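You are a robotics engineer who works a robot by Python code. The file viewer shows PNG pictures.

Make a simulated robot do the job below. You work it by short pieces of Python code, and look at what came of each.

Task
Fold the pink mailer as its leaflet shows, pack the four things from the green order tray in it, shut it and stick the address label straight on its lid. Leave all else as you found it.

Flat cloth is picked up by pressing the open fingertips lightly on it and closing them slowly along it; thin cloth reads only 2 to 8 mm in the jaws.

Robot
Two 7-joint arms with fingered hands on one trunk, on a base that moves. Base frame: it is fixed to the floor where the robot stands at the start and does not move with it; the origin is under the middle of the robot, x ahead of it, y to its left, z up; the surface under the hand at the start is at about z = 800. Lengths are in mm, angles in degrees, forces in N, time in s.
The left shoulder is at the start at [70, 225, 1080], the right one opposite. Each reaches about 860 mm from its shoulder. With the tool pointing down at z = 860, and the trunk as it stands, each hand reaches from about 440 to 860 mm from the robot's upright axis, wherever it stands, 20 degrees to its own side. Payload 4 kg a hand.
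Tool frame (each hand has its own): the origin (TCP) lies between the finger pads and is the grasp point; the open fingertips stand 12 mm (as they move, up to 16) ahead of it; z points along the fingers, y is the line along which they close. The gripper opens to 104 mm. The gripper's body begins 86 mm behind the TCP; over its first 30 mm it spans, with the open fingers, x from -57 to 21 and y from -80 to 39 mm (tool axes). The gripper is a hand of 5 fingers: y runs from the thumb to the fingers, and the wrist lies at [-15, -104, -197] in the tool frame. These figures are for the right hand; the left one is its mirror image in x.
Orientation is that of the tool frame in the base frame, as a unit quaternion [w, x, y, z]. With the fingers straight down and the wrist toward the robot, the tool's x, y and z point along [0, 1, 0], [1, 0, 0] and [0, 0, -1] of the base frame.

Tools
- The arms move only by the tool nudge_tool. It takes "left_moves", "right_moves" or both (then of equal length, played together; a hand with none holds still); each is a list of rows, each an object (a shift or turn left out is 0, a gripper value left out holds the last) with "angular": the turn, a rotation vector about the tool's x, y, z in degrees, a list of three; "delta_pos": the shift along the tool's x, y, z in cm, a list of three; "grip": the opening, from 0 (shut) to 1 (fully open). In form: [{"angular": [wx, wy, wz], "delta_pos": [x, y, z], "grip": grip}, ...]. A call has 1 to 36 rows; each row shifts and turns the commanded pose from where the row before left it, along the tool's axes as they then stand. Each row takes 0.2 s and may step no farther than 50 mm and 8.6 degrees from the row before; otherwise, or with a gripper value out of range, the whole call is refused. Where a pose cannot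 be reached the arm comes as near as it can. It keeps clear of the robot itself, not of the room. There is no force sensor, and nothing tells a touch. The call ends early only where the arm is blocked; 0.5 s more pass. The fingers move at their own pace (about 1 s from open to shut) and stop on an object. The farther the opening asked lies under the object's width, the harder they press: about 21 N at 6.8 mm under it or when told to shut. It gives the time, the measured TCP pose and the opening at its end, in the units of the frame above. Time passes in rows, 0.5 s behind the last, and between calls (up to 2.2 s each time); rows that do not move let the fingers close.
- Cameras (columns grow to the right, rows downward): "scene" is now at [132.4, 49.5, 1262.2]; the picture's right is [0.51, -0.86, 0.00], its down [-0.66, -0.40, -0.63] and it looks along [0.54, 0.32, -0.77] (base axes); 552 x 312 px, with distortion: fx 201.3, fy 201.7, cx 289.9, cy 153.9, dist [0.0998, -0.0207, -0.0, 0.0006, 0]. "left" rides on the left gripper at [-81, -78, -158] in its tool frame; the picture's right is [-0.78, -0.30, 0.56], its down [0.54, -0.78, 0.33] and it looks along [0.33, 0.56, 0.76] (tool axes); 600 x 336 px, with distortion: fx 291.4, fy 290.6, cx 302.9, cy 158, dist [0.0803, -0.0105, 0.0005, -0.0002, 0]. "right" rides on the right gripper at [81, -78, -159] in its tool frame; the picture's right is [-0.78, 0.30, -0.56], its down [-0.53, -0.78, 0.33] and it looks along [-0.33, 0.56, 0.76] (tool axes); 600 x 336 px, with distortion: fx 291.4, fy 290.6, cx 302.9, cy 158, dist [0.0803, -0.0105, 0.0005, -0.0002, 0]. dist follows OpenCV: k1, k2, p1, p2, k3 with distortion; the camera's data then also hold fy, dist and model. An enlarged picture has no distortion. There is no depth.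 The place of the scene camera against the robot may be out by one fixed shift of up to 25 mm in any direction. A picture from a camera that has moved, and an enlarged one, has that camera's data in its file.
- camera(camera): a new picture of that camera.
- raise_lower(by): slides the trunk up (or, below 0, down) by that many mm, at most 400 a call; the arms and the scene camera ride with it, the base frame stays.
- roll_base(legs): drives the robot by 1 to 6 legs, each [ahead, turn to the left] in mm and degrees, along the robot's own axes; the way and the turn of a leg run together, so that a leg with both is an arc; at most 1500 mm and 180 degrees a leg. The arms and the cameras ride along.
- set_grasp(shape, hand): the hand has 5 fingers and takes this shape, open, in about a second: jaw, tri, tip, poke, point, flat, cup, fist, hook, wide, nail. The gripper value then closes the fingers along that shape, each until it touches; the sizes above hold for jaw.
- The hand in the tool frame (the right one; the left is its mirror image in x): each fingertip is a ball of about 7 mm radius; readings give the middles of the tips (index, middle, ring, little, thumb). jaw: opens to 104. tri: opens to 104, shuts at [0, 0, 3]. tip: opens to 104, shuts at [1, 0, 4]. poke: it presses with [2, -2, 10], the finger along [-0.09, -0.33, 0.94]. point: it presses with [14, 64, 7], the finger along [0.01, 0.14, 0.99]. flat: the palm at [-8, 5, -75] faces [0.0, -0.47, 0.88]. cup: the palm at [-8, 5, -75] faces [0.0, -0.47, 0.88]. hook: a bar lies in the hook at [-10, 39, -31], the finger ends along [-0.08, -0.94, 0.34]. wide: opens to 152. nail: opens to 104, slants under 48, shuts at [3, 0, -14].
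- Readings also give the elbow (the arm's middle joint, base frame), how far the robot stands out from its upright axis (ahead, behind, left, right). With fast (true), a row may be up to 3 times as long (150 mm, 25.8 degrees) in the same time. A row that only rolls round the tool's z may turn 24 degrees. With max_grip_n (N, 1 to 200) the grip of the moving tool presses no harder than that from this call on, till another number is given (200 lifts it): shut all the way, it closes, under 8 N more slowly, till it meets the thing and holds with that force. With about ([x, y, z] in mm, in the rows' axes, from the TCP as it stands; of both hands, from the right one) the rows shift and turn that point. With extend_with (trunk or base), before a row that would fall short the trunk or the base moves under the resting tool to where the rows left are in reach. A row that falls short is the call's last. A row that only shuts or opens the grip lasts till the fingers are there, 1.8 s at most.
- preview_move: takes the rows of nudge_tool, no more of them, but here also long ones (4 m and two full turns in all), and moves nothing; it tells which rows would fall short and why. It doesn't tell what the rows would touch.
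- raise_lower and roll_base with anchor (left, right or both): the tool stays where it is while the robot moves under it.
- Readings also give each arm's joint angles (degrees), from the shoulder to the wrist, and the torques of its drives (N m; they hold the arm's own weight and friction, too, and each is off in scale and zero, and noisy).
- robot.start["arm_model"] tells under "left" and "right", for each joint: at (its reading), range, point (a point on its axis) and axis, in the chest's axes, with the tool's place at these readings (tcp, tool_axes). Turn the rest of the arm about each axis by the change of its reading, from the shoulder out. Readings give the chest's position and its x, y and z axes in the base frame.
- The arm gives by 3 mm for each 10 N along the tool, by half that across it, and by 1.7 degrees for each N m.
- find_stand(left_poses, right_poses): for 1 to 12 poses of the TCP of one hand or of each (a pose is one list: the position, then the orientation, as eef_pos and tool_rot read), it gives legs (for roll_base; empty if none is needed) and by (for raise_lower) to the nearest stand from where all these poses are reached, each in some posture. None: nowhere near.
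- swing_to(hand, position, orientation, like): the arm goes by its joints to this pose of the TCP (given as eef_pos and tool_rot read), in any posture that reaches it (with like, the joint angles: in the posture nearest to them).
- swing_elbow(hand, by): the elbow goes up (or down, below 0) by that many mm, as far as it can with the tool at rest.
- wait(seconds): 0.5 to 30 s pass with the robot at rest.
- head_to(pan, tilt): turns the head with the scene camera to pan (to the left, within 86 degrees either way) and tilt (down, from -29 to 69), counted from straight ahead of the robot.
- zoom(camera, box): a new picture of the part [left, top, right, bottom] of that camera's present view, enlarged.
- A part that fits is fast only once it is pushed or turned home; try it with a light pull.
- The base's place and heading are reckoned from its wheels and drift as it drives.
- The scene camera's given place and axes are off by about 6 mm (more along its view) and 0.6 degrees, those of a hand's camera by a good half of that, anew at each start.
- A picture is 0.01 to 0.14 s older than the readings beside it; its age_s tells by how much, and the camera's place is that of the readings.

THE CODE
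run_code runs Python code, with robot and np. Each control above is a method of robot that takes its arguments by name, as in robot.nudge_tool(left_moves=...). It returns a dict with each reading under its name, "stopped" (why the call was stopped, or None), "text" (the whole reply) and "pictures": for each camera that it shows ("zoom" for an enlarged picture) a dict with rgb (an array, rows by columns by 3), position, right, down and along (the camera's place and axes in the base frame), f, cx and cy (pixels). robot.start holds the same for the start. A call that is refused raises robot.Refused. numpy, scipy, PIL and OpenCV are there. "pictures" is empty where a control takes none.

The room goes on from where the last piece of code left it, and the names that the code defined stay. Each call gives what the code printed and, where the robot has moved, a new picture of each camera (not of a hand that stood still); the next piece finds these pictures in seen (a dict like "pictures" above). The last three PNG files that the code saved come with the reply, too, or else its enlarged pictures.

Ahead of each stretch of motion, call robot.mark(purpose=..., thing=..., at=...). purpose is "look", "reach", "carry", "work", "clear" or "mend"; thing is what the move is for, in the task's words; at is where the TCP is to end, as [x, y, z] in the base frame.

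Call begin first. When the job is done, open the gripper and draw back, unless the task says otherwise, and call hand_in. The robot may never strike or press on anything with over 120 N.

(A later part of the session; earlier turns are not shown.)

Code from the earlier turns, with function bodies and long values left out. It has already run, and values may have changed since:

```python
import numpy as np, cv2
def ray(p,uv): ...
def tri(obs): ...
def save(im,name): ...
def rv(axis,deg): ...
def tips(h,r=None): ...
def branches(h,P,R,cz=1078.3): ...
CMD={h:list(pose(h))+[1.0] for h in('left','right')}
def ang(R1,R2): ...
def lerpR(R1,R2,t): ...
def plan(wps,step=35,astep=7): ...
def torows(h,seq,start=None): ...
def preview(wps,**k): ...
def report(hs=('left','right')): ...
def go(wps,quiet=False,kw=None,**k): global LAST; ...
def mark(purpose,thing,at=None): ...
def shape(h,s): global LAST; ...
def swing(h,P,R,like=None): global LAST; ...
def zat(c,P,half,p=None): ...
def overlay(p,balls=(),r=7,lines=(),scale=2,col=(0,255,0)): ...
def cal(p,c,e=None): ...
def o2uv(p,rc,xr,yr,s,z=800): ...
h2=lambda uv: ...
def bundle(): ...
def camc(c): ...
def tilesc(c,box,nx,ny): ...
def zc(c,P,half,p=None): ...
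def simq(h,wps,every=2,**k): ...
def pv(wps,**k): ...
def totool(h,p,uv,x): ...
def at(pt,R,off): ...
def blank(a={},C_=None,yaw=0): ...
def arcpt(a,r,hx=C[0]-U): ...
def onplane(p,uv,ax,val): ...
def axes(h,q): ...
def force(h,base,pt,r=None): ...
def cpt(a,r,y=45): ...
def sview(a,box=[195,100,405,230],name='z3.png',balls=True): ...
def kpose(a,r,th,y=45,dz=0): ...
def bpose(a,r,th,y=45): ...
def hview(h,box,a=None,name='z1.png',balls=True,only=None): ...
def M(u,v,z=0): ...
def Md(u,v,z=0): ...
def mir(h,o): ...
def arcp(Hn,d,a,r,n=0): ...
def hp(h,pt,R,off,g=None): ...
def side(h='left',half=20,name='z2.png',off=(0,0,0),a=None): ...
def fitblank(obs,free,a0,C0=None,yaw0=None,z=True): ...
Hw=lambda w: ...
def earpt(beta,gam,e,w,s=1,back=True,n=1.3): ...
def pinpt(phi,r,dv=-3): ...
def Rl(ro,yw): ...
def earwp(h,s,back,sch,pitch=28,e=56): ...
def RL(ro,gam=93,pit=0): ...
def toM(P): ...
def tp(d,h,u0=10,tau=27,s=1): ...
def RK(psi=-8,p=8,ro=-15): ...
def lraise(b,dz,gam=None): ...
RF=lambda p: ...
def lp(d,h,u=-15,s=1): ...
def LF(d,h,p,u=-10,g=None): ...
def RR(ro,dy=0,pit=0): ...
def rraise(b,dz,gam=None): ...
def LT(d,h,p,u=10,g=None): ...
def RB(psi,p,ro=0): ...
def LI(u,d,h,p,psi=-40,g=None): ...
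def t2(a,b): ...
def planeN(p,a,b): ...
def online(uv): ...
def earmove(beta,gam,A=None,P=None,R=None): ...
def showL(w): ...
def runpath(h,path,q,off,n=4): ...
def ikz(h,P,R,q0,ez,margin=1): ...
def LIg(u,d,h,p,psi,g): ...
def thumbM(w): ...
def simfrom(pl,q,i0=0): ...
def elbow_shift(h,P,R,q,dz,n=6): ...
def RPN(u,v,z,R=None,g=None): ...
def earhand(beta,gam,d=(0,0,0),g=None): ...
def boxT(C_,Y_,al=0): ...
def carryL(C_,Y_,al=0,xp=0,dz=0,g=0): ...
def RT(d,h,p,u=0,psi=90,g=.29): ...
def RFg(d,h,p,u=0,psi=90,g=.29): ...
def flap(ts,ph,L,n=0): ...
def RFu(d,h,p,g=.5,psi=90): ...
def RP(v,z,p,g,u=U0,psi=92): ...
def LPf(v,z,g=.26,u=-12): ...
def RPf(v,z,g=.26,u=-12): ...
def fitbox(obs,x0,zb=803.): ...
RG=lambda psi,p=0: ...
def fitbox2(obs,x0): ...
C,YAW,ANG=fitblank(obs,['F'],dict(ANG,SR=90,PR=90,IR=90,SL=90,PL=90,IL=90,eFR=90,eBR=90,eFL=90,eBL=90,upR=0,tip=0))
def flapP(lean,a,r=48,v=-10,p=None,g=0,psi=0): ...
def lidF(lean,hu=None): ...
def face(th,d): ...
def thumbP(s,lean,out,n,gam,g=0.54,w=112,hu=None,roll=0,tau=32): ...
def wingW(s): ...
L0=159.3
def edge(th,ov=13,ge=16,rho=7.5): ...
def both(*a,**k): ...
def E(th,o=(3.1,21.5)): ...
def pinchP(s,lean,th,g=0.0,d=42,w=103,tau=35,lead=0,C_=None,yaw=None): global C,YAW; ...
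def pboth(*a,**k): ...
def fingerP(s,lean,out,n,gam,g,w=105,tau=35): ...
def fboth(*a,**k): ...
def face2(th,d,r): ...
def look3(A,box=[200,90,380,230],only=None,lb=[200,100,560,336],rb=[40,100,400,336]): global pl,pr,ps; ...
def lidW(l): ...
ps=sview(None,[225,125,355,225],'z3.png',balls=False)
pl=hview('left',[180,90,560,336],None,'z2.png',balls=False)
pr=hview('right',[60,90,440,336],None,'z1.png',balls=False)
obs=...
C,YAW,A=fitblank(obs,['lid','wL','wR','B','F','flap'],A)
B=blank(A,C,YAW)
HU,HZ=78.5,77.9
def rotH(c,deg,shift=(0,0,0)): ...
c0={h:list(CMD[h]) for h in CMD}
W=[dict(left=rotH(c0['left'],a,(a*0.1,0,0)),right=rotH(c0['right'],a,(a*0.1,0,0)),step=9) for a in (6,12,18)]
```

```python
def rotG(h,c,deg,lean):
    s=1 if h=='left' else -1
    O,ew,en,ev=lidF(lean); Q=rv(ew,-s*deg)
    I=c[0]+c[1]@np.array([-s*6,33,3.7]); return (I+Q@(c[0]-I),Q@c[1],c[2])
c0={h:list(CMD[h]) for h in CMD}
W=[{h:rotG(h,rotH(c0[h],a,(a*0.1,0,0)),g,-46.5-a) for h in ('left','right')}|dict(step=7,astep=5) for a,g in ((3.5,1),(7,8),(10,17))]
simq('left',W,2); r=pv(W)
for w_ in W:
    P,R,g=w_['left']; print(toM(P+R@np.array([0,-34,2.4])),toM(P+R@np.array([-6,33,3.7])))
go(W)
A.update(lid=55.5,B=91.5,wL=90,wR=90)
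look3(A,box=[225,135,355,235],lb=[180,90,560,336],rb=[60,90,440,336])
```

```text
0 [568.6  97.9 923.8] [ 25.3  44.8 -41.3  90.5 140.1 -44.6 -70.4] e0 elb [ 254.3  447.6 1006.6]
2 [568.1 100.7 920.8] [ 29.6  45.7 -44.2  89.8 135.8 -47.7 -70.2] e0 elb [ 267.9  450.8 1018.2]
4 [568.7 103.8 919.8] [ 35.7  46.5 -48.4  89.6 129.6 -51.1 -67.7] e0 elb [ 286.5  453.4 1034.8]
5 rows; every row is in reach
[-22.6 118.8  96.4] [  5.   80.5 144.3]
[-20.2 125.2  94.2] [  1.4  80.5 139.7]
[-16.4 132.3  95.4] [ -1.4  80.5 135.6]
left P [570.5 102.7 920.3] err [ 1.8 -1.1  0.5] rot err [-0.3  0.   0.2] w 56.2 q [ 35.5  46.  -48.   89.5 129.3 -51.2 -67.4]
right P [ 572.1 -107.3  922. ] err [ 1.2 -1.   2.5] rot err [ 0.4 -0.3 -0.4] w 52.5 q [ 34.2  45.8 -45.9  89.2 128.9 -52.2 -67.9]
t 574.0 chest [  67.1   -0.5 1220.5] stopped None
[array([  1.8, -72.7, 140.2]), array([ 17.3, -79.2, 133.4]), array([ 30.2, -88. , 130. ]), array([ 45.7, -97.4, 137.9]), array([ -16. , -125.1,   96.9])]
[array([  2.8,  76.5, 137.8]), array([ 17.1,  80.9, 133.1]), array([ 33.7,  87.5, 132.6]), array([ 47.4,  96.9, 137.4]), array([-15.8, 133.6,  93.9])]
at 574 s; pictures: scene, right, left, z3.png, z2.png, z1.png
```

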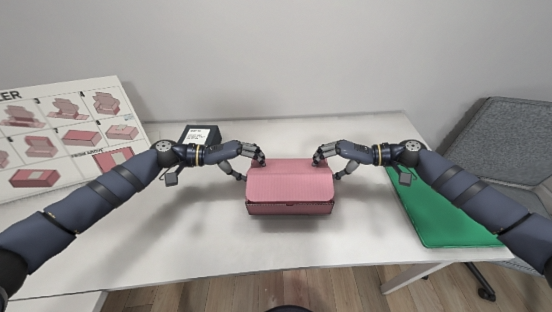

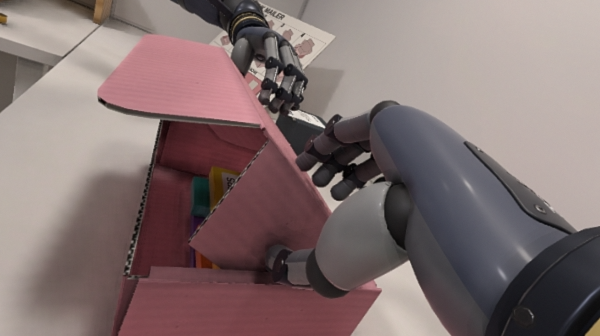

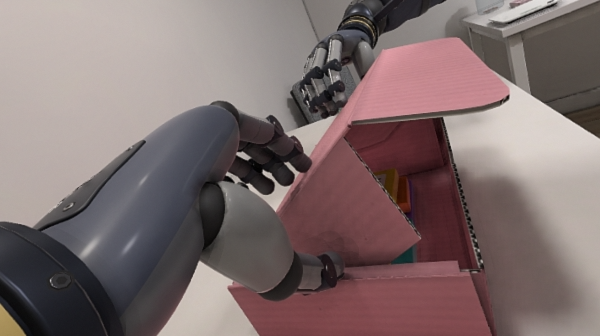

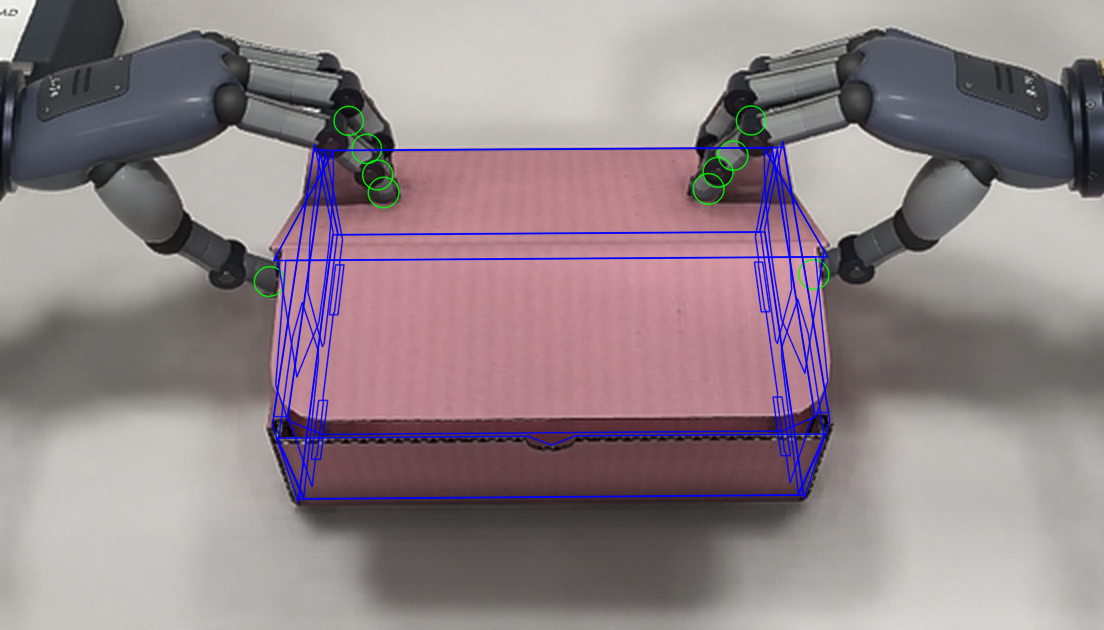

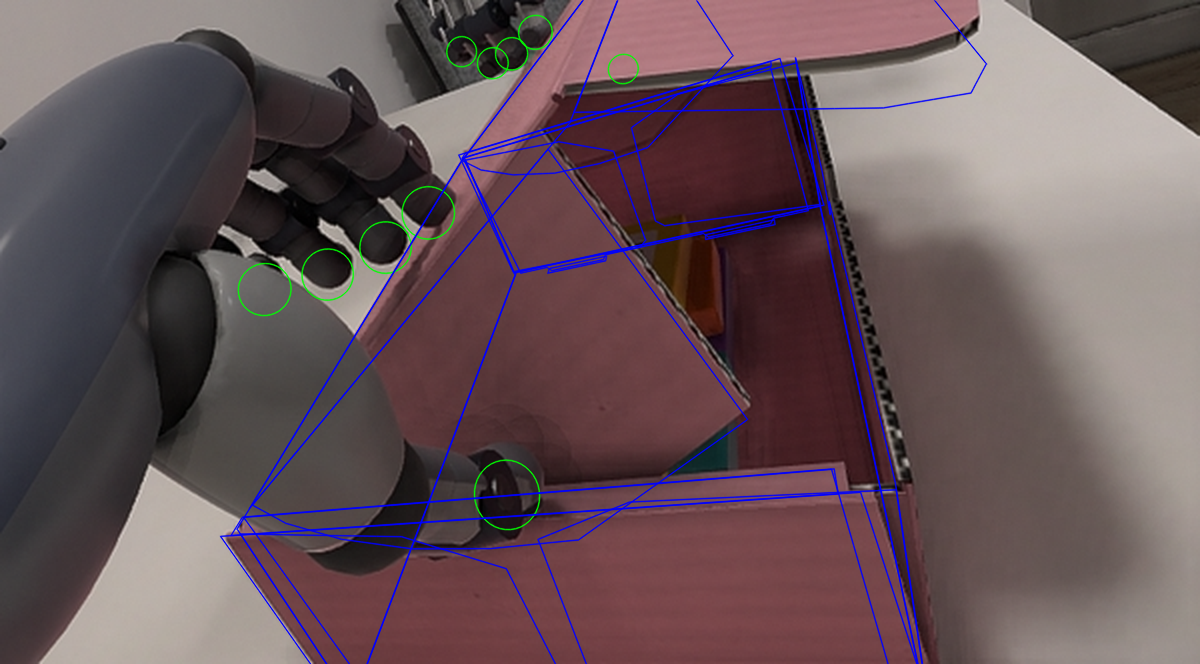

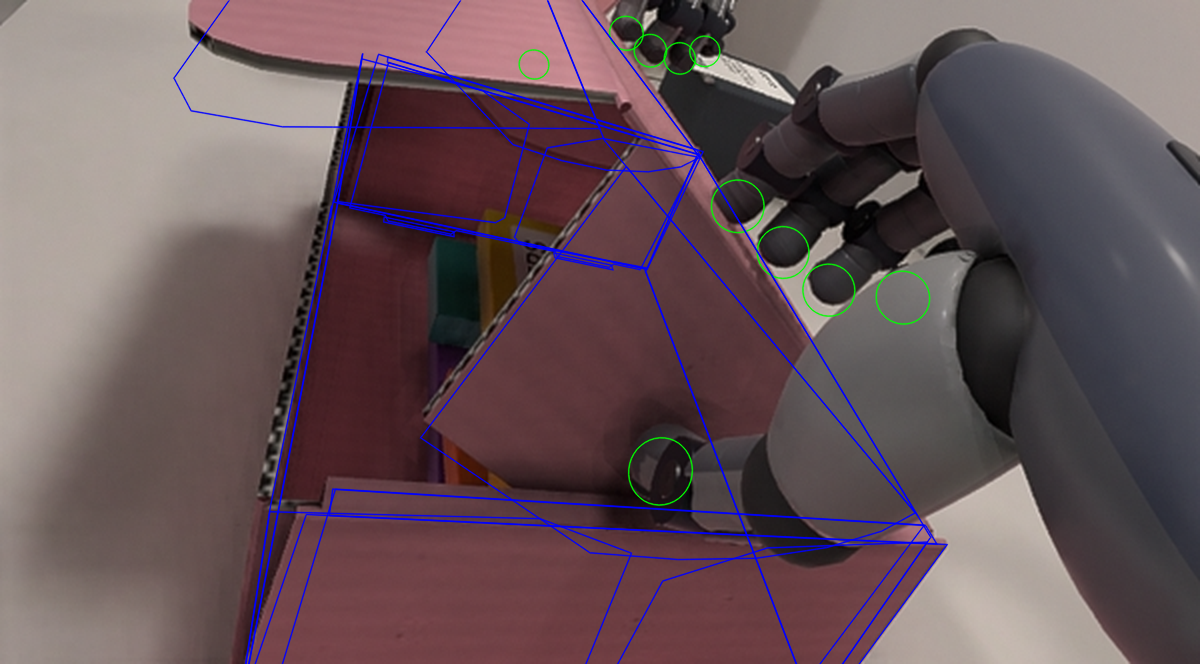

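```python
HU,HZ=79.5,77.9
def flapT(phi,th,r=50,p=10,g=0.75,v=25,gap=0):
    a=np.radians(phi); b=np.radians(phi-th)
    q=np.array([HU-159*np.cos(a),HZ+159*np.sin(a)])+r*np.array([-np.cos(b),np.sin(b)])+(9.7+gap)*np.array([np.sin(b),np.cos(b)])
    R=RB(0,p); return (M(q[0],v,q[1])-R@np.array([0,-(7.5+52*g),2.4]),R,g)
T0=flapT(35.5,50,r=53,p=8,gap=12)
cR=CMD['right']; cL=CMD['left']
nl=lidF(-55)[2]
W=[dict(right=(cR[0]+[0,-16,8],cR[1],0.66),left=(cL[0]+4*nl,cL[1],None),step=10),
   dict(right=(cR[0]+[-5,-30,55],lerpR(cR[1],T0[1],0.25),0.72),step=30,astep=8),
   dict(right=(M(-35,-85,215),lerpR(cR[1],T0[1],0.65),0.75),step=35,astep=8),
   dict(right=(T0[0]+[0,-15,22],lerpR(cR[1],T0[1],0.95),0.75),step=35,astep=8),
   dict(right=T0,step=16)]
print(ang(cR[1],T0[1])); simq('right',W,2); r=pv(W)
for P,R,g in plan(W)['right']: print(toM(P+R@np.array([0,-(7.5+52*g),2.4])),toM(P+R@np.array([6,7+52*g,3.7])),toM(P+R@np.array([-28,7+52*g,0])))
```

```text
79.58769469770928
0 [ 570.8 -114.3  923.5] [ 34.6  46.4 -45.8  88.7 129.2 -53.4 -67.8] e0 elb [ 283.7 -454.8 1032.5]
2 [ 569.2 -127.   943.2] [ 34.9  52.2 -46.5  96.5 126.1 -45.8 -58.9] e0 elb [ 270.5 -477.7 1053.2]
4 [ 565.8 -136.3  974.5] [ 40.7  61.5 -53.  109.9 110.  -31.8 -31.8] e0 elb [ 258.  -508.1 1098.3]
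6 [ 553.3 -113.2  996. ] [ 39.5  58.9 -48.3 124.5  61.  -40.1  23. ] e0 elb [ 263.7 -500.7 1087.6]
8 [ 540.8  -90.  1017.4] [ 43.7  48.1 -48.  133.7  39.2 -68.6  48.8] e0 elb [ 306.5 -461.5 1062.5]
10 [ 523.   -26.8 1013.3] [  51.    25.9  -59.4  132.5   21.9 -100.4   64.7] e0 elb [ 379.9 -354.3 1036.7]
12 [ 514.1   12.3 1000.2] [  53.4   13.2  -66.4  125.4   14.7 -113.8   71.9] e0 elb [ 403.  -283.1 1032.8]
13 [514.1  19.8 989.2] [  55.4   12.2  -70.2  123.1   15.3 -114.    76.2] e0 elb [ 409.4 -277.3 1040.4]
14 rows; every row is in reach
[ -17.6 -136.6   95.9] [  1.2 -77.6 142.8] [ 33.6 -87.2 137.4]
[ -18.6 -146.7   98.2] [  2.1 -83.5 148.5] [ 34.4 -93.1 143.1]
[ -24.4 -151.7  115. ] [  4.9 -87.3 162.9] [  35.9 -100.5  157.4]
[ -30.2 -156.2  131.9] [  7.8 -91.7 177.2] [  37.1 -108.3  171.7]
[ -36.  -160.2  148.9] [ 10.7 -96.6 191.4] [  38.1 -116.4  186. ]
[ -46.5 -146.6  161.8] [  9.5 -86.7 199.8] [  34.1 -110.   194.8]
[ -56.7 -132.3  174.6] [  8.  -77.6 208.1] [  29.3 -104.   203.9]
[ -66.5 -117.4  187.5] [  6.2 -69.1 216.5] [ 23.9 -98.2 213.2]
[ -75.8 -101.9  200.2] [  3.8 -61.3 224.9] [ 17.7 -92.5 222.8]
[-86.7 -65.8 200.1] [ -1.9 -34.2 220.5] [  7.9 -67.  219.9]
[-97.  -29.3 199.8] [ -8.4  -7.6 216.3] [ -2.6 -41.3 217.3]
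[-106.6    7.4  199.3] [-15.5  18.8 212.4] [-14.  -15.3 215.1]
[-106.7   16.2  188.6] [-15.2  24.9 201. ] [-14.7  -9.2 204.2]
[-106.7   25.   178. ] [-14.9  31.  189.6] [-15.4  -3.  193.2]
at 574 s; pictures: scene
```

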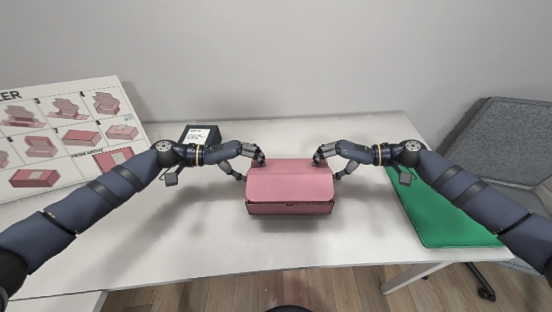

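```python
T0=flapT(35.5,50,r=53,p=18,gap=12,v=0)
W=[dict(right=(cR[0]+[0,-16,8],cR[1],0.66),left=(cL[0]+4*nl,cL[1],None),step=10),
   dict(right=(cR[0]+[-5,-30,55],lerpR(cR[1],T0[1],0.25),0.72),step=30,astep=8),
   dict(right=(M(-35,-88,218),lerpR(cR[1],T0[1],0.65),0.75),step=35,astep=8),
   dict(right=(T0[0]+[0,-12,18],lerpR(cR[1],T0[1],0.95),0.75),step=35,astep=8),
   dict(right=T0,step=16)]
simq('right',W,4)
mark('reach','front flap of the mailer lid',T0[0])
go(W)
A.update(lid=53,B=91.5,wL=90,wR=90)
look3(A,box=[225,135,355,235],lb=[180,60,560,336],rb=[60,90,440,336])
```

```text
0 [ 570.8 -114.3  923.5] [ 34.6  46.4 -45.8  88.7 129.2 -53.4 -67.8] e0 elb [ 283.7 -454.8 1032.5]
4 [ 565.8 -136.3  974.5] [ 38.6  62.  -52.  110.5 112.2 -29.1 -35.9] e0 elb [ 251.9 -509.7 1096. ]
8 [ 540.8  -93.  1020.4] [ 33.6  46.6 -40.7 136.7  30.8 -66.2  45.4] e0 elb [ 280.5 -456.4 1032. ]
12 [ 512.   -11.2 1006. ] [  41.9   14.4  -62.6  132.6   -4.7 -111.8   60.8] e0 elb [ 360.2 -290.6  985.4]
13 [512.   -5.2 997. ] [  41.6   12.9  -64.5  130.6   -7.  -112.9   62. ] e0 elb [ 359.8 -281.5  982.7]
left P [573.8 102.  923.9] err [ 2.8 -1.8  0.8] rot err [-0.5  0.1  0.1] w 57.3 q [ 36.   45.8 -48.   89.2 129.2 -51.3 -66.9]
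right P [513.   -5.2 999.1] err [1.  0.  2.1] rot err [ 0.3 -0.2 -0.2] w 78.1 q [  48.7   16.   -70.3  131.1   -0.9 -113.6   70.9]
t 577.5 chest [  68.7   -0.4 1221.2] stopped None
[array([-17.4,   5.5, 207.2]), array([-17.2, -11.2, 206.5]), array([-17. , -28.1, 211.1]), array([-24.2, -42.8, 223.4]), array([-105.8,   -0.3,  179.1])]
[array([  5.5,  75.5, 141.3]), array([ 20.4,  80.2, 136.7]), array([ 37. ,  86.8, 136.2]), array([ 52.7,  95.2, 142.7]), array([-12.5, 132.8,  97.4])]
at 577 s; pictures: scene, right, z3.png, z2.png, z1.png
```

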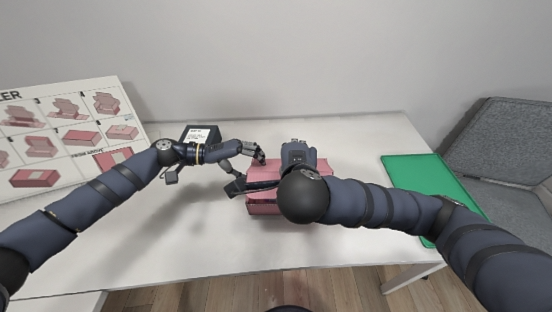

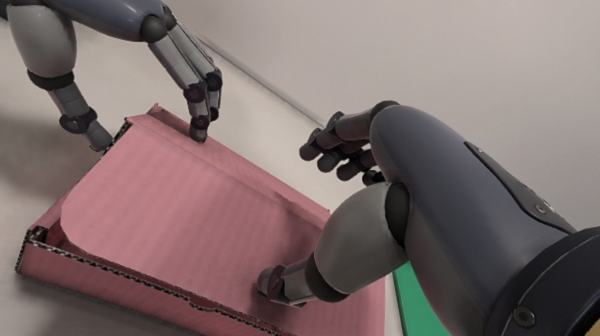

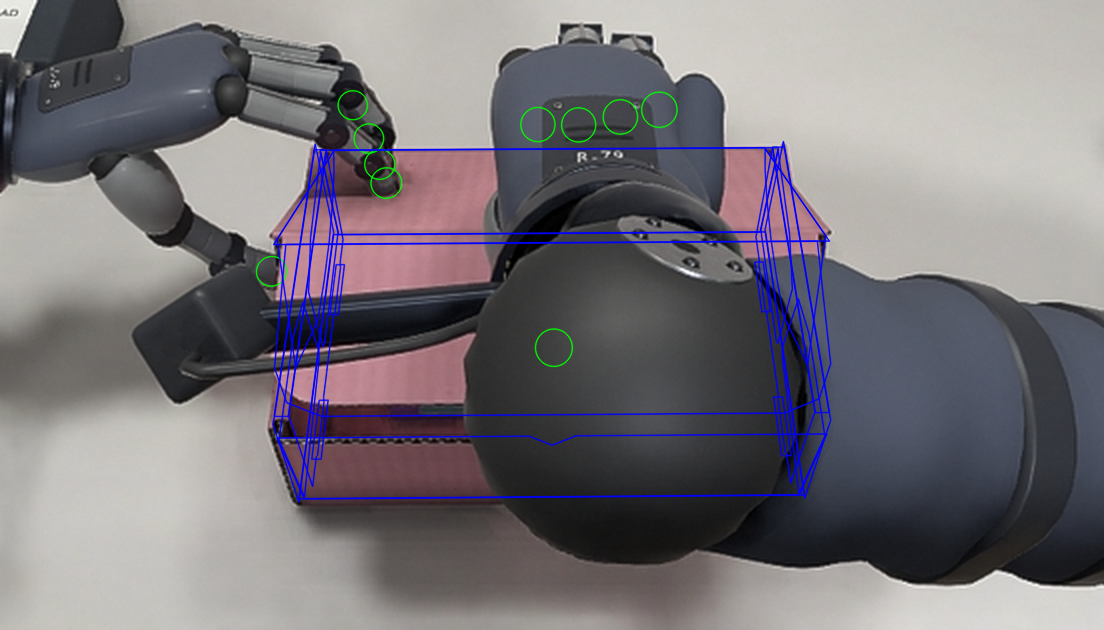

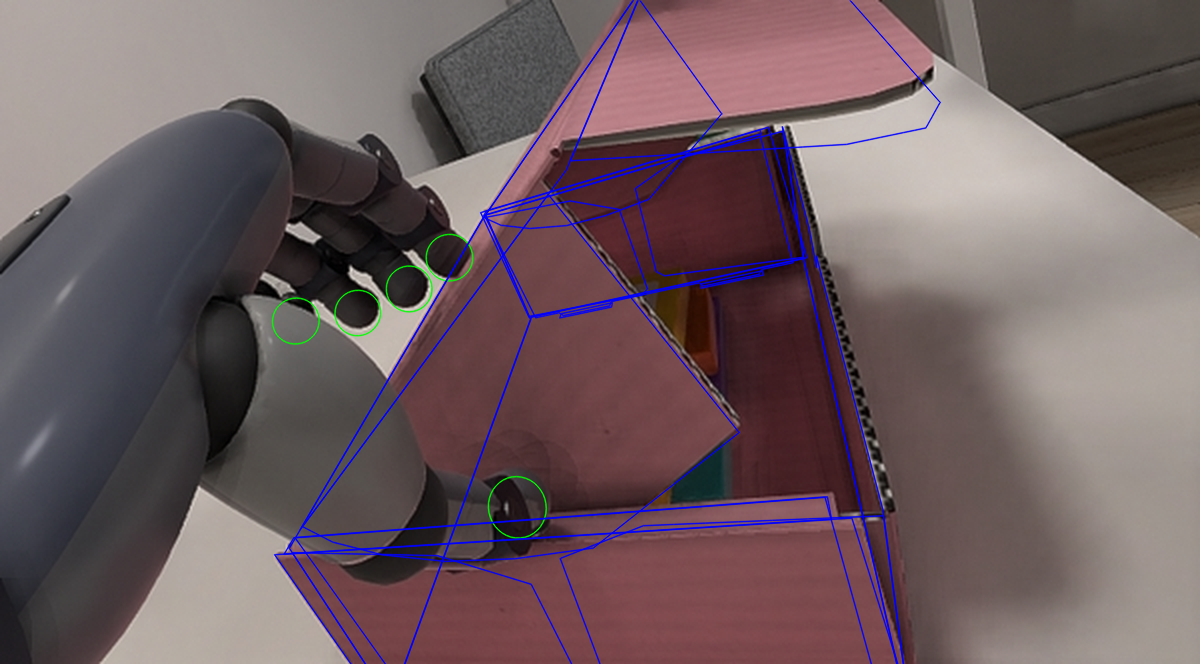

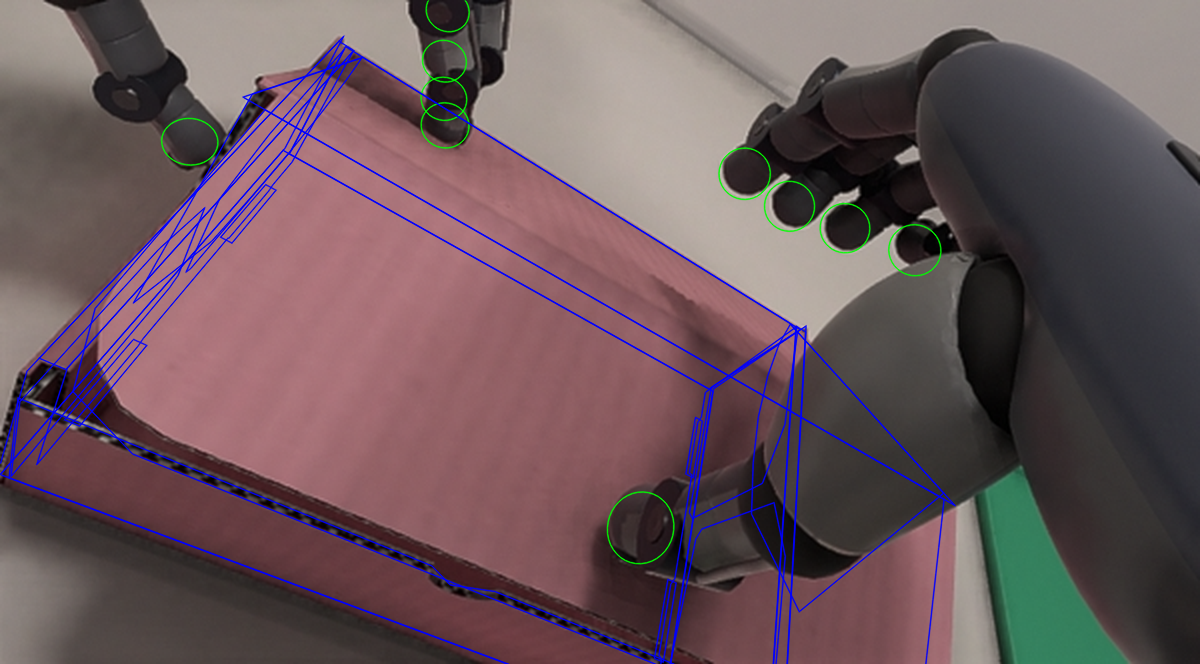

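```python
OR=np.array([-0.8,0,-1.8])
def FT(*a,**k):
    P,R,g=flapT(*a,**k); return (P+OR,R,g)
W1=[dict(right=FT(36.5,50,r=53,p=18,v=0),step=8),dict(right=FT(35.5,58,r=53,p=18,v=0),step=6),dict(right=FT(34.5,66,r=52,p=18,v=0),step=6)]
ev=rv([0,0,1],YAW)@np.array([0,1.,0])
Rbs=rv(ev,8)@RB(-75,20)
def stopP(u,v,z,g=0.0): return (M(u,v,z)-Rbs@np.array([-6,7+52*g,3.7])+[-2,1.5,-0.5],Rbs,g)
cL=CMD['left']
W2=[dict(left=(cL[0]+[25,10,16],cL[1],None),step=20),
    dict(left=(M(115,108,128),lerpR(cL[1],Rbs,0.4),0.45),step=35),
    dict(left=stopP(112,45,100,0.05),step=32),
    dict(left=stopP(102,5,62),step=25),
    dict(left=stopP(91,3,58),step=7)]
print(ang(cL[1],Rbs)); simq('left',W2,2); r=pv(W1+W2)
for P,R,g in plan(W2)['left']: print(toM(P+R@np.array([0,-(7.5+52*g),2.4])),toM(P+R@np.array([-6,7+52*g,3.7])),toM(P+R@np.array([0,-30-20*g,-50])))
simq('right',W1+[dict(right=FT(33,t,r=50,p=18,v=0)) for t in (80,95,107)]+[dict(right=FT(21,107,r=48,p=18,v=0))],2)
```

```text
20.37225615064764
0 [583.5 108.8 931.1] [ 37.7  45.7 -47.8  87.3 129.4 -53.2 -66.8] e0 elb [ 296.5  450.3 1038.9]
2 [627.2 110.6 936.2] [ 45.1  40.9 -50.   77.6 126.8 -57.5 -65.7] e0 elb [ 331.5  428.9 1047.4]
4 [689.4 104.  930.4] [ 55.3  31.4 -53.8  59.5 122.4 -63.2 -67.6] e0 elb [ 383.8  382.5 1066. ]
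6 [687.9  54.  901.7] [ 59.6  27.  -63.2  63.1 109.8 -56.2 -56.8] e0 elb [ 403.5  358.6 1076.2]
8 [682.   25.8 876.9] [ 57.8  23.8 -64.5  61.8 108.3 -53.  -57. ] e0 elb [ 404.7  341.2 1064. ]
10 [673.5  10.6 862.4] [ 56.4  22.7 -65.4  62.5 107.2 -50.7 -56.4] e0 elb [ 402.6  335.1 1056.1]
11 [668.    9.5 860.4] [ 55.9  23.4 -65.7  64.1 106.8 -49.9 -55.6] e0 elb [ 399.9  338.6 1054.3]
18 rows; every row is in reach
[ -2.2 138.8 105.4] [ 14.2  83.5 148.4] [ -0.7 175.9 142.7]
[ 10.3 143.7 113.4] [ 26.8  88.4 156.4] [ 11.8 180.8 150.7]
[ 42.1 140.  112.7] [ 57.2  85.4 151.1] [ 43.2 176.1 151.1]
[ 73.8 136.1 111.9] [ 87.7  82.5 145.9] [ 74.6 171.2 151.4]
[105.6 132.1 111. ] [118.2  79.7 140.8] [105.9 166.1 151.6]
[107.9  99.8 103.3] [114.1  62.6 119.2] [106.2 134.9 144.8]
[110.1  66.4  93.9] [110.   46.5  99.5] [106.4 102.7 136.9]
[107.3  51.5  81.8] [106.7  33.2  86.8] [103.4  88.2 124.6]
[104.5  36.6  69.6] [103.3  19.8  74.2] [100.4  73.8 112.3]
[101.6  21.7  57.5] [100.    6.5  61.5] [ 97.4  59.4 100. ]
[96.1 20.7 55.5] [94.5  5.5 59.5] [91.9 58.4 98. ]
[90.6 19.7 53.5] [89.   4.5 57.5] [86.4 57.4 96. ]
0 [513.9  -5.2 991.9] [  48.3   16.2  -70.9  130.3   -1.1 -112.5   71. ] e0 elb [ 383.4 -299.3 1011.5]
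2 [515.5  -5.2 981.5] [  47.4   16.9  -71.8  129.5   -2.1 -110.8   71.6] e0 elb [ 379.3 -303.2 1008.2]
4 [516.1  -5.2 971.2] [  46.5   17.5  -72.8  128.8   -3.1 -109.3   72.3] e0 elb [ 375.2 -306.6 1004.9]
6 [522.9  -5.1 951.8] [  45.2   18.7  -74.1  126.5   -4.5 -105.6   73.4] e0 elb [ 368.7 -313.  1000.4]
8 [540.9  -5.  936.4] [  44.9   19.5  -74.1  122.7   -4.4 -100.9   73.8] e0 elb [ 366.6 -317.8 1000.3]
9 [535.9  -5.1 904.9] [ 42.2  20.5 -76.8 120.6  -7.9 -97.4  76.3] e0 elb [ 354.2 -323.2  990.3]
at 577 s; pictures: scene
```

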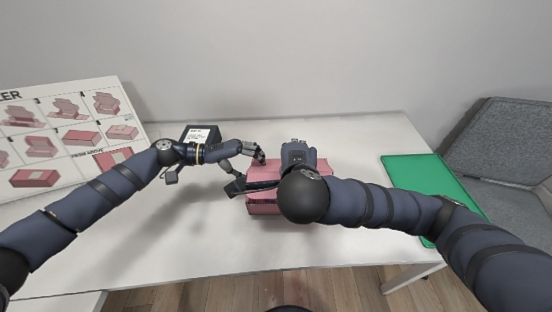

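```python
Rbs=rv(ev,14)@RB(-78,20)
W2=[dict(left=(cL[0]+[25,10,16],cL[1],None),step=20),
    dict(left=(M(115,108,128),lerpR(cL[1],Rbs,0.4),0.45),step=35),
    dict(left=stopP(112,45,100,0.05),step=32),
    dict(left=stopP(103,0,62),step=25),
    dict(left=stopP(93,-3,58),step=7)]
mark('work','front flap of the mailer lid',W1[-1]['right'][0])
go(W1)
mark('reach','back wall of the mailer, to steady it',W2[-1]['left'][0])
go(W2)
A.update(lid=54,B=91.5,flap=65)
look3(A,box=[225,125,355,235],lb=[180,60,600,336],rb=[0,90,440,336])
```

```text
right P [518.5  -5.3 968.4] err [ 1.6 -0.1  2.1] rot err [ 0.4 -0.2 -0.1] w 80.3 q [  45.9   17.9  -72.5  128.7   -3.7 -108.5   72.3]
t 579.1 chest [  68.4   -0.8 1221.2] stopped None
left P [671.7   1.  861.6] err [ 1.2 -2.3  1.7] rot err [-0.2  0.1  0. ] w 0.0 q [ 59.   17.8 -66.   52.8 112.5 -58.  -59.3]
t 581.9 chest [  69.2   -0.8 1220.8] stopped None
[array([-12. ,   5.3, 176.4]), array([-11.8, -11.4, 175.7]), array([-11.5, -28.3, 180.2]), array([-17.6, -42.4, 193.8]), array([-100.4,   -0.5,  148.3])]
[array([91.3, -1.1, 58.3]), array([107.5,   2.8,  53.8]), array([124.6,   6.9,  52.3]), array([139.6,  12.8,  60.9]), array([94.5, 11. , 54.2])]
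at 582 s; pictures: scene, right, left, z3.png, z2.png, z1.png
```

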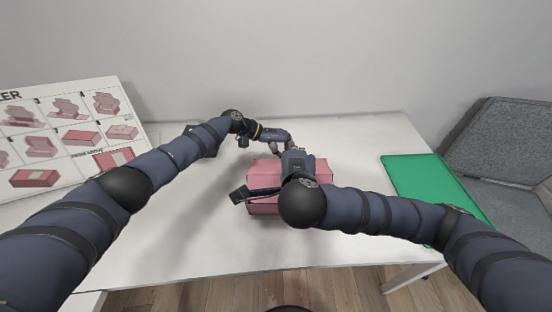

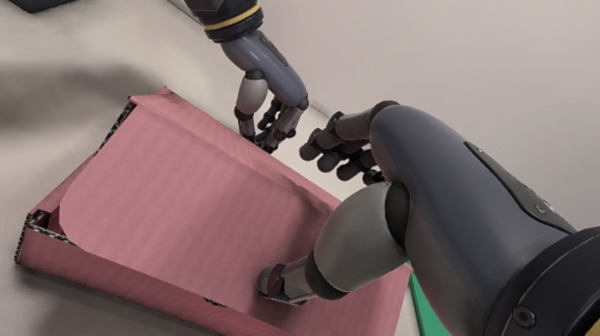

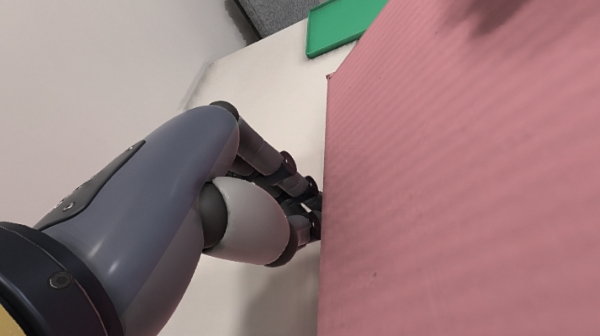

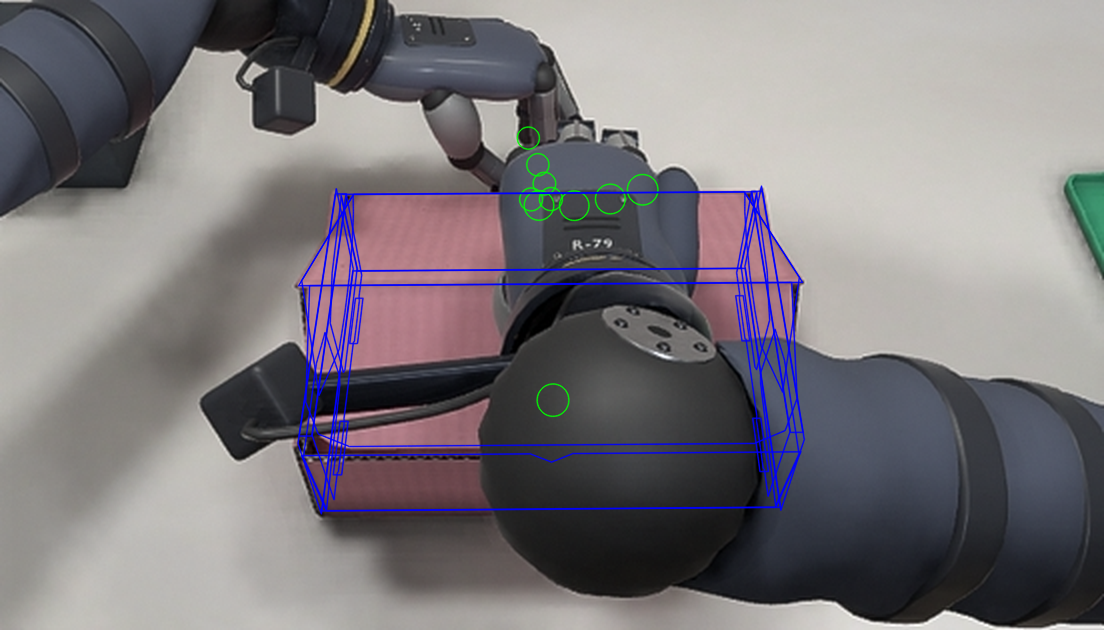

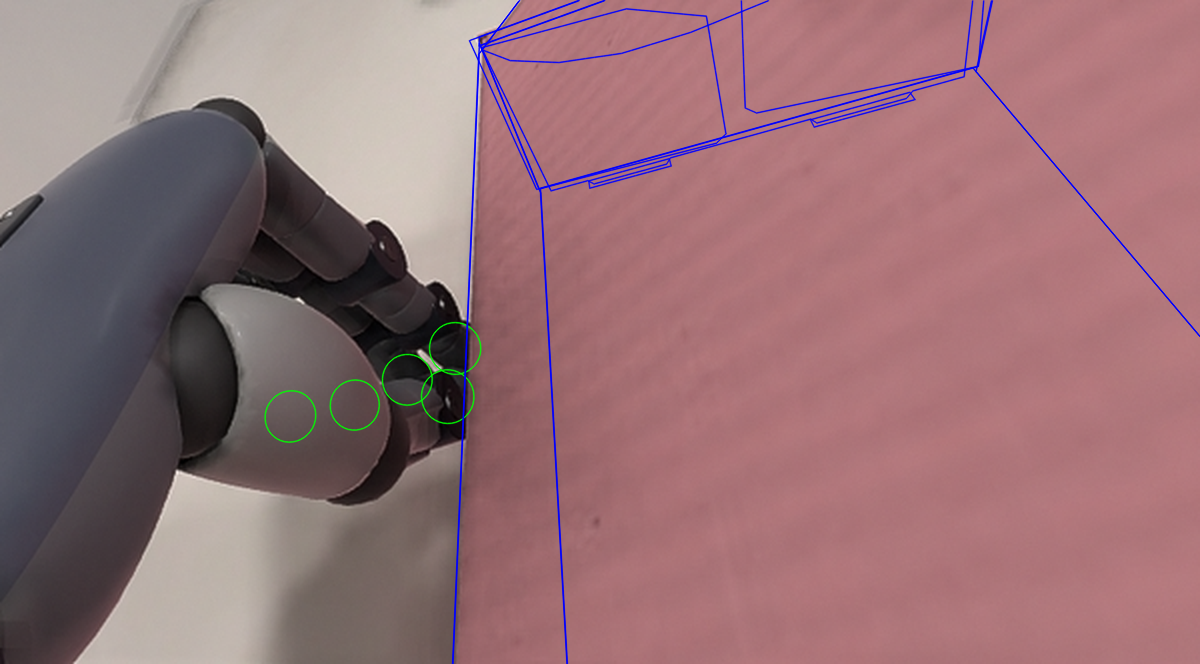

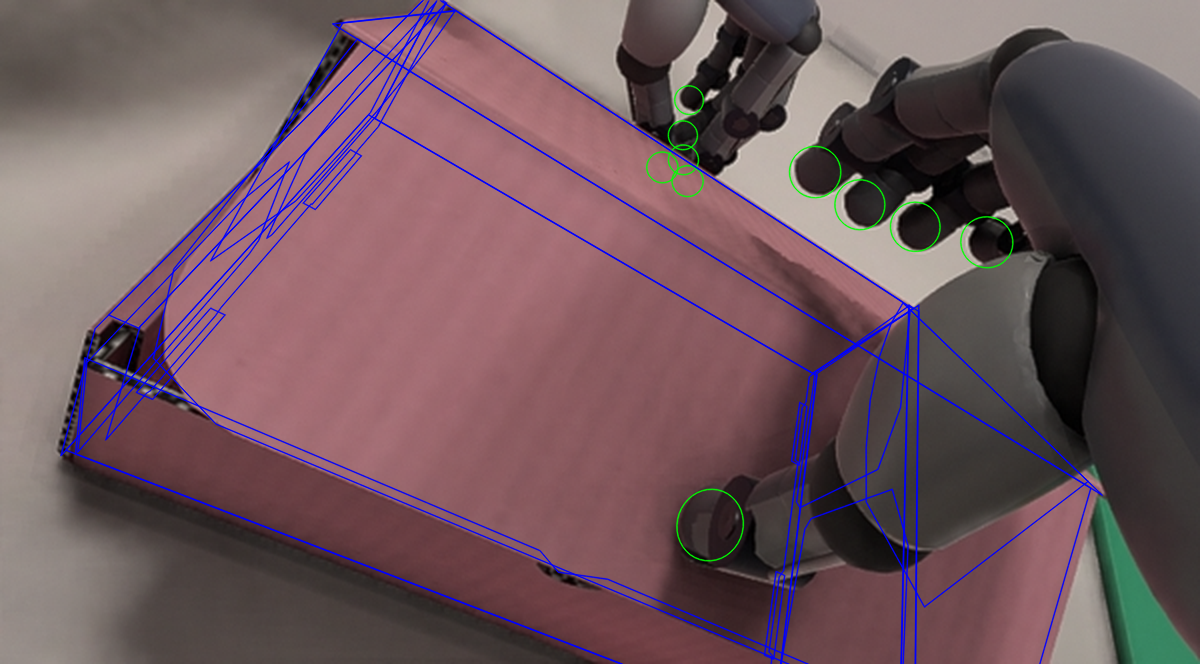

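```python
W=[dict(right=FT(ph,t,r=r_,p=18,v=0),step=8) for ph,t,r_ in ((34,76,51),(33,87,49.5),(32,98,48),(31,109,47))]
mark('work','front flap of the mailer lid',FT(21,109,r=46,p=18,v=0)[0])
go(W)
A.update(lid=58,B=91,flap=106)
look3(A,box=[225,125,355,235],lb=[180,60,600,336],rb=[0,90,440,336],only=['flap','lid','F','B'])
```

```text
right P [541.6  -5.9 936.4] err [-0.2 -0.9  3.3] rot err [ 0.4  0.3 -0.1] w 77.8 q [  44.6   19.8  -73.6  122.7   -4.4 -100.5   73.8]
t 584.0 chest [  68.9   -0.8 1220.6] stopped None
[array([ 11.3,   4.7, 144.1]), array([ 11.6, -12. , 143.5]), array([ 11.8, -29. , 148. ]), array([  5.9, -43. , 161.6]), array([-79.1,   0. , 116.6])]
[array([90.6, -1.3, 58.2]), array([105.8,   4.6,  54. ]), array([124.9,   7.2,  52.2]), array([139.9,  13.1,  60.8]), array([96.3,  6.1, 58.1])]
at 584 s; pictures: scene, right, z3.png, z2.png, z1.png
```

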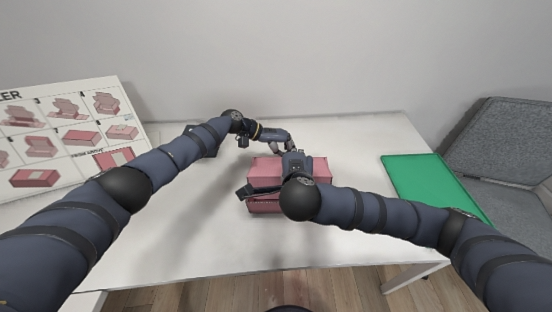

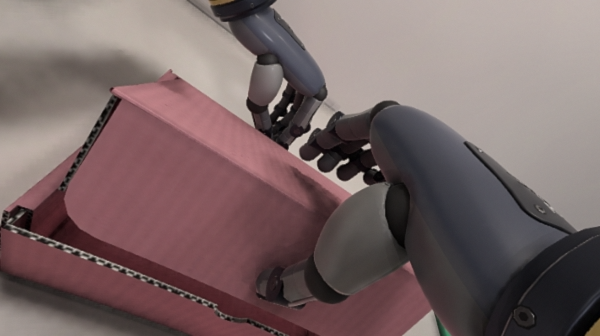

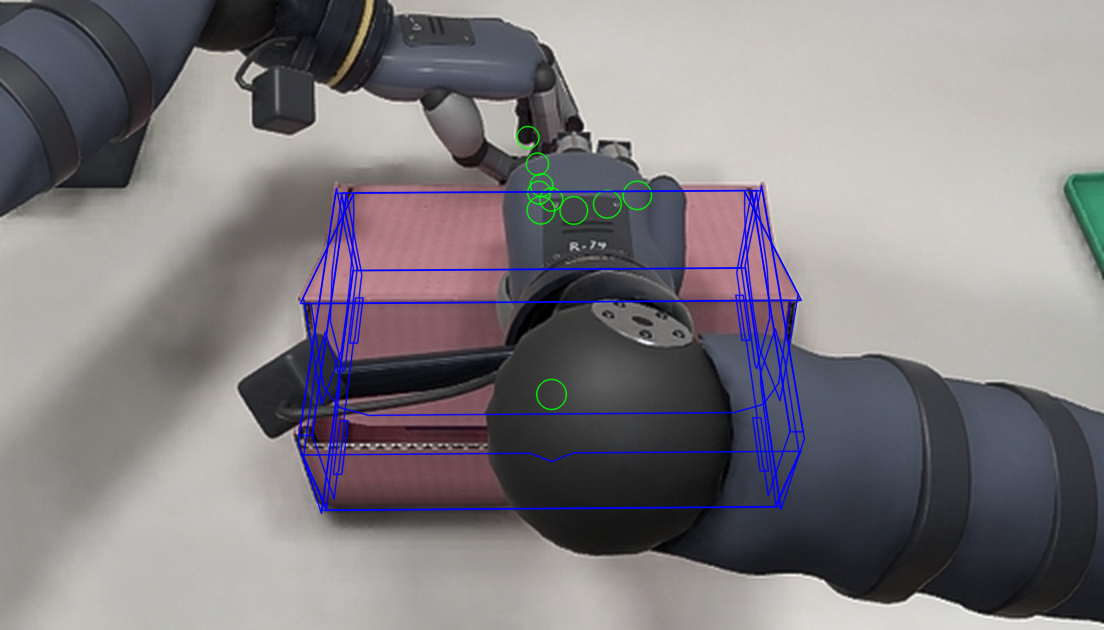

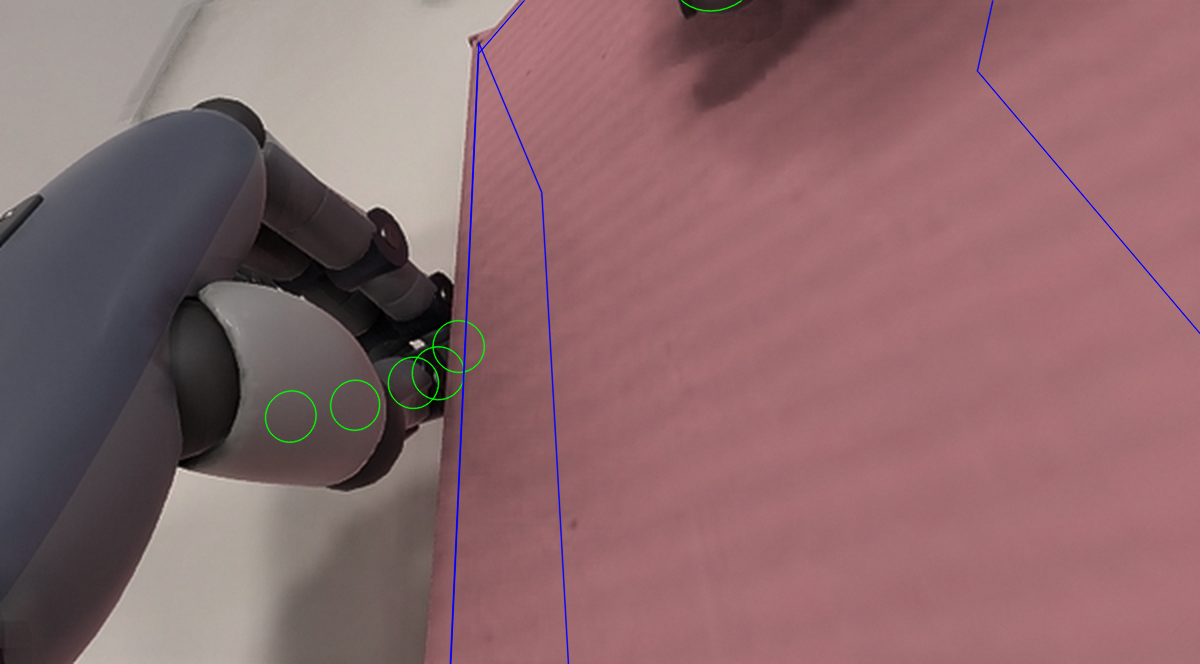

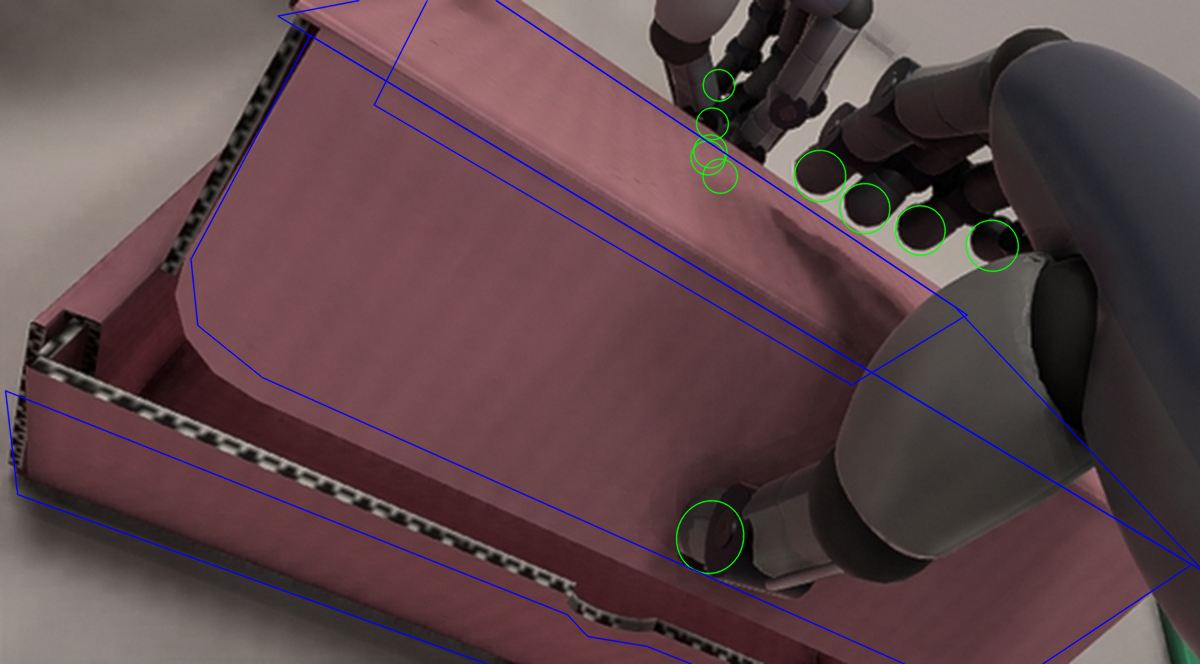

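```python
ps=sview(None,[235,145,305,225],'z3.png',balls=False)
pr=hview('right',[0,70,340,336],None,'z1.png',balls=False)
```

```text
at 584 s; pictures: z3.png, z1.png
```

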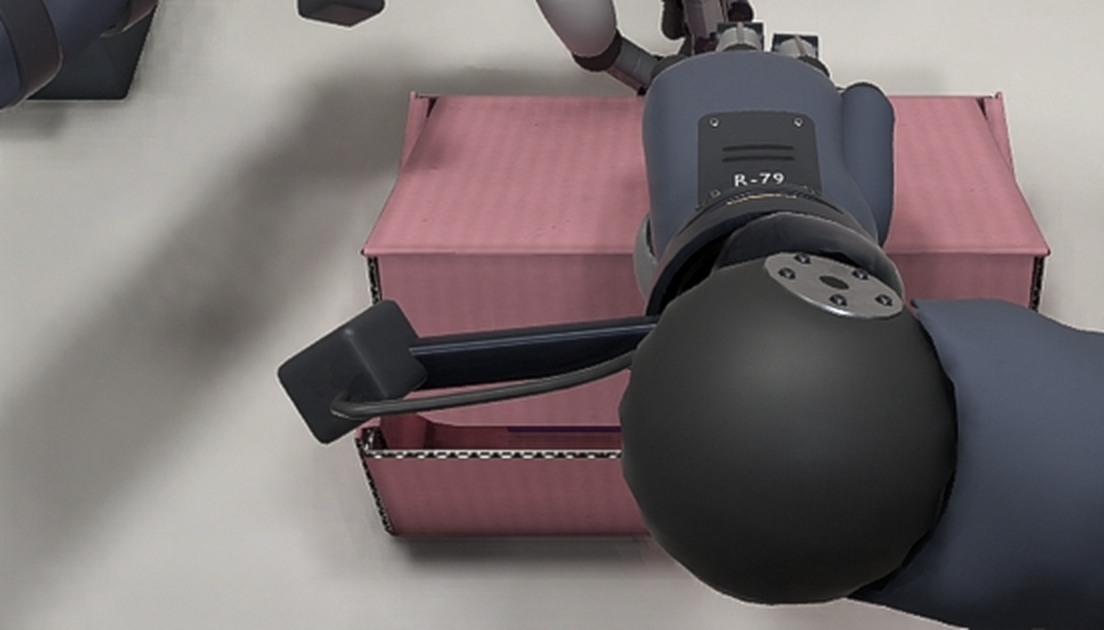

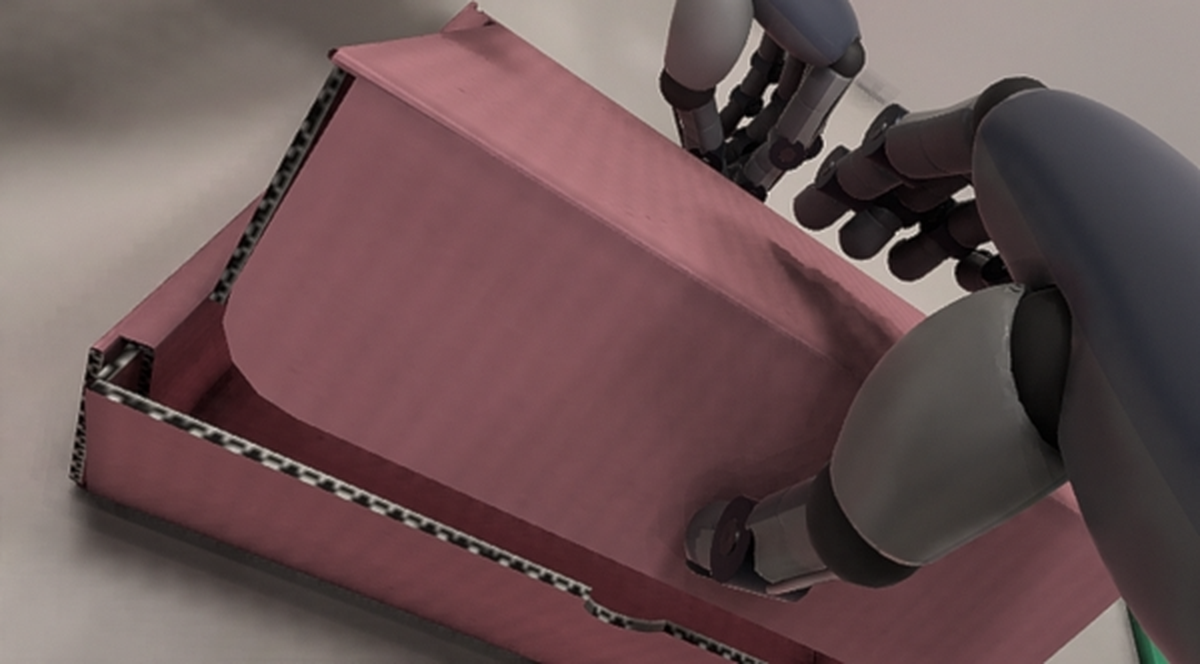

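```python
for nm,a,b in (('front top L',(90,388),(367,455)),('front bot L',(86,487),(392,534)),('crease L',(334,55),(363,252)),('back top L',(476,4),(412,93)),('strip front',(95,349),(357,431))):
    X,e=tri([(pr,h2(a)),(ps,h2(b))]); print(nm,toM(X),np.round(e,1))
def plane(p,a,b):
    n=np.cross(ray(p,h2(a)),ray(p,h2(b))); return n/np.linalg.norm(n),p['position']
def line_uz(l1,l2,v):
    A_=np.array([l1[0],l2[0],rv([0,0,1],YAW)[:,1]]); b=np.array([l1[0]@l1[1],l2[0]@l2[1],rv([0,0,1],YAW)[:,1]@M(0,v,0)]); return toM(np.linalg.solve(A_,b))
def along_v(obs):
    ev=rv([0,0,1],YAW)[:,1]; Ls=[]
    for p,a in obs:
        n=np.cross(ray(p,h2(a)),ev); Ls.append((n/np.linalg.norm(n),p['position']))
    return line_uz(Ls[0],Ls[1],0)
print('flap tip',along_v([(pr,(450,489)),(ps,(520,427))]))
print('front top',along_v([(pr,(420,523)),(ps,(520,454))]))
```

```text
front top L [-81.7 124.2  72.1] [0.1 0.1]
front bot L [-75.3 126.3  -5.1] [0.9 0.9]
crease L [-57.3 113.5 164.8] [0.5 0.5]
back top L [ 82.7 124.4  83.3] [0.7 0.7]
strip front [-81.6 124.7  89.5] [0.2 0.2]
flap tip [-75.2   0.   80. ]
front top [-80.9   0.   70.5]
at 584 s; pictures: none, as the robot has not moved
```

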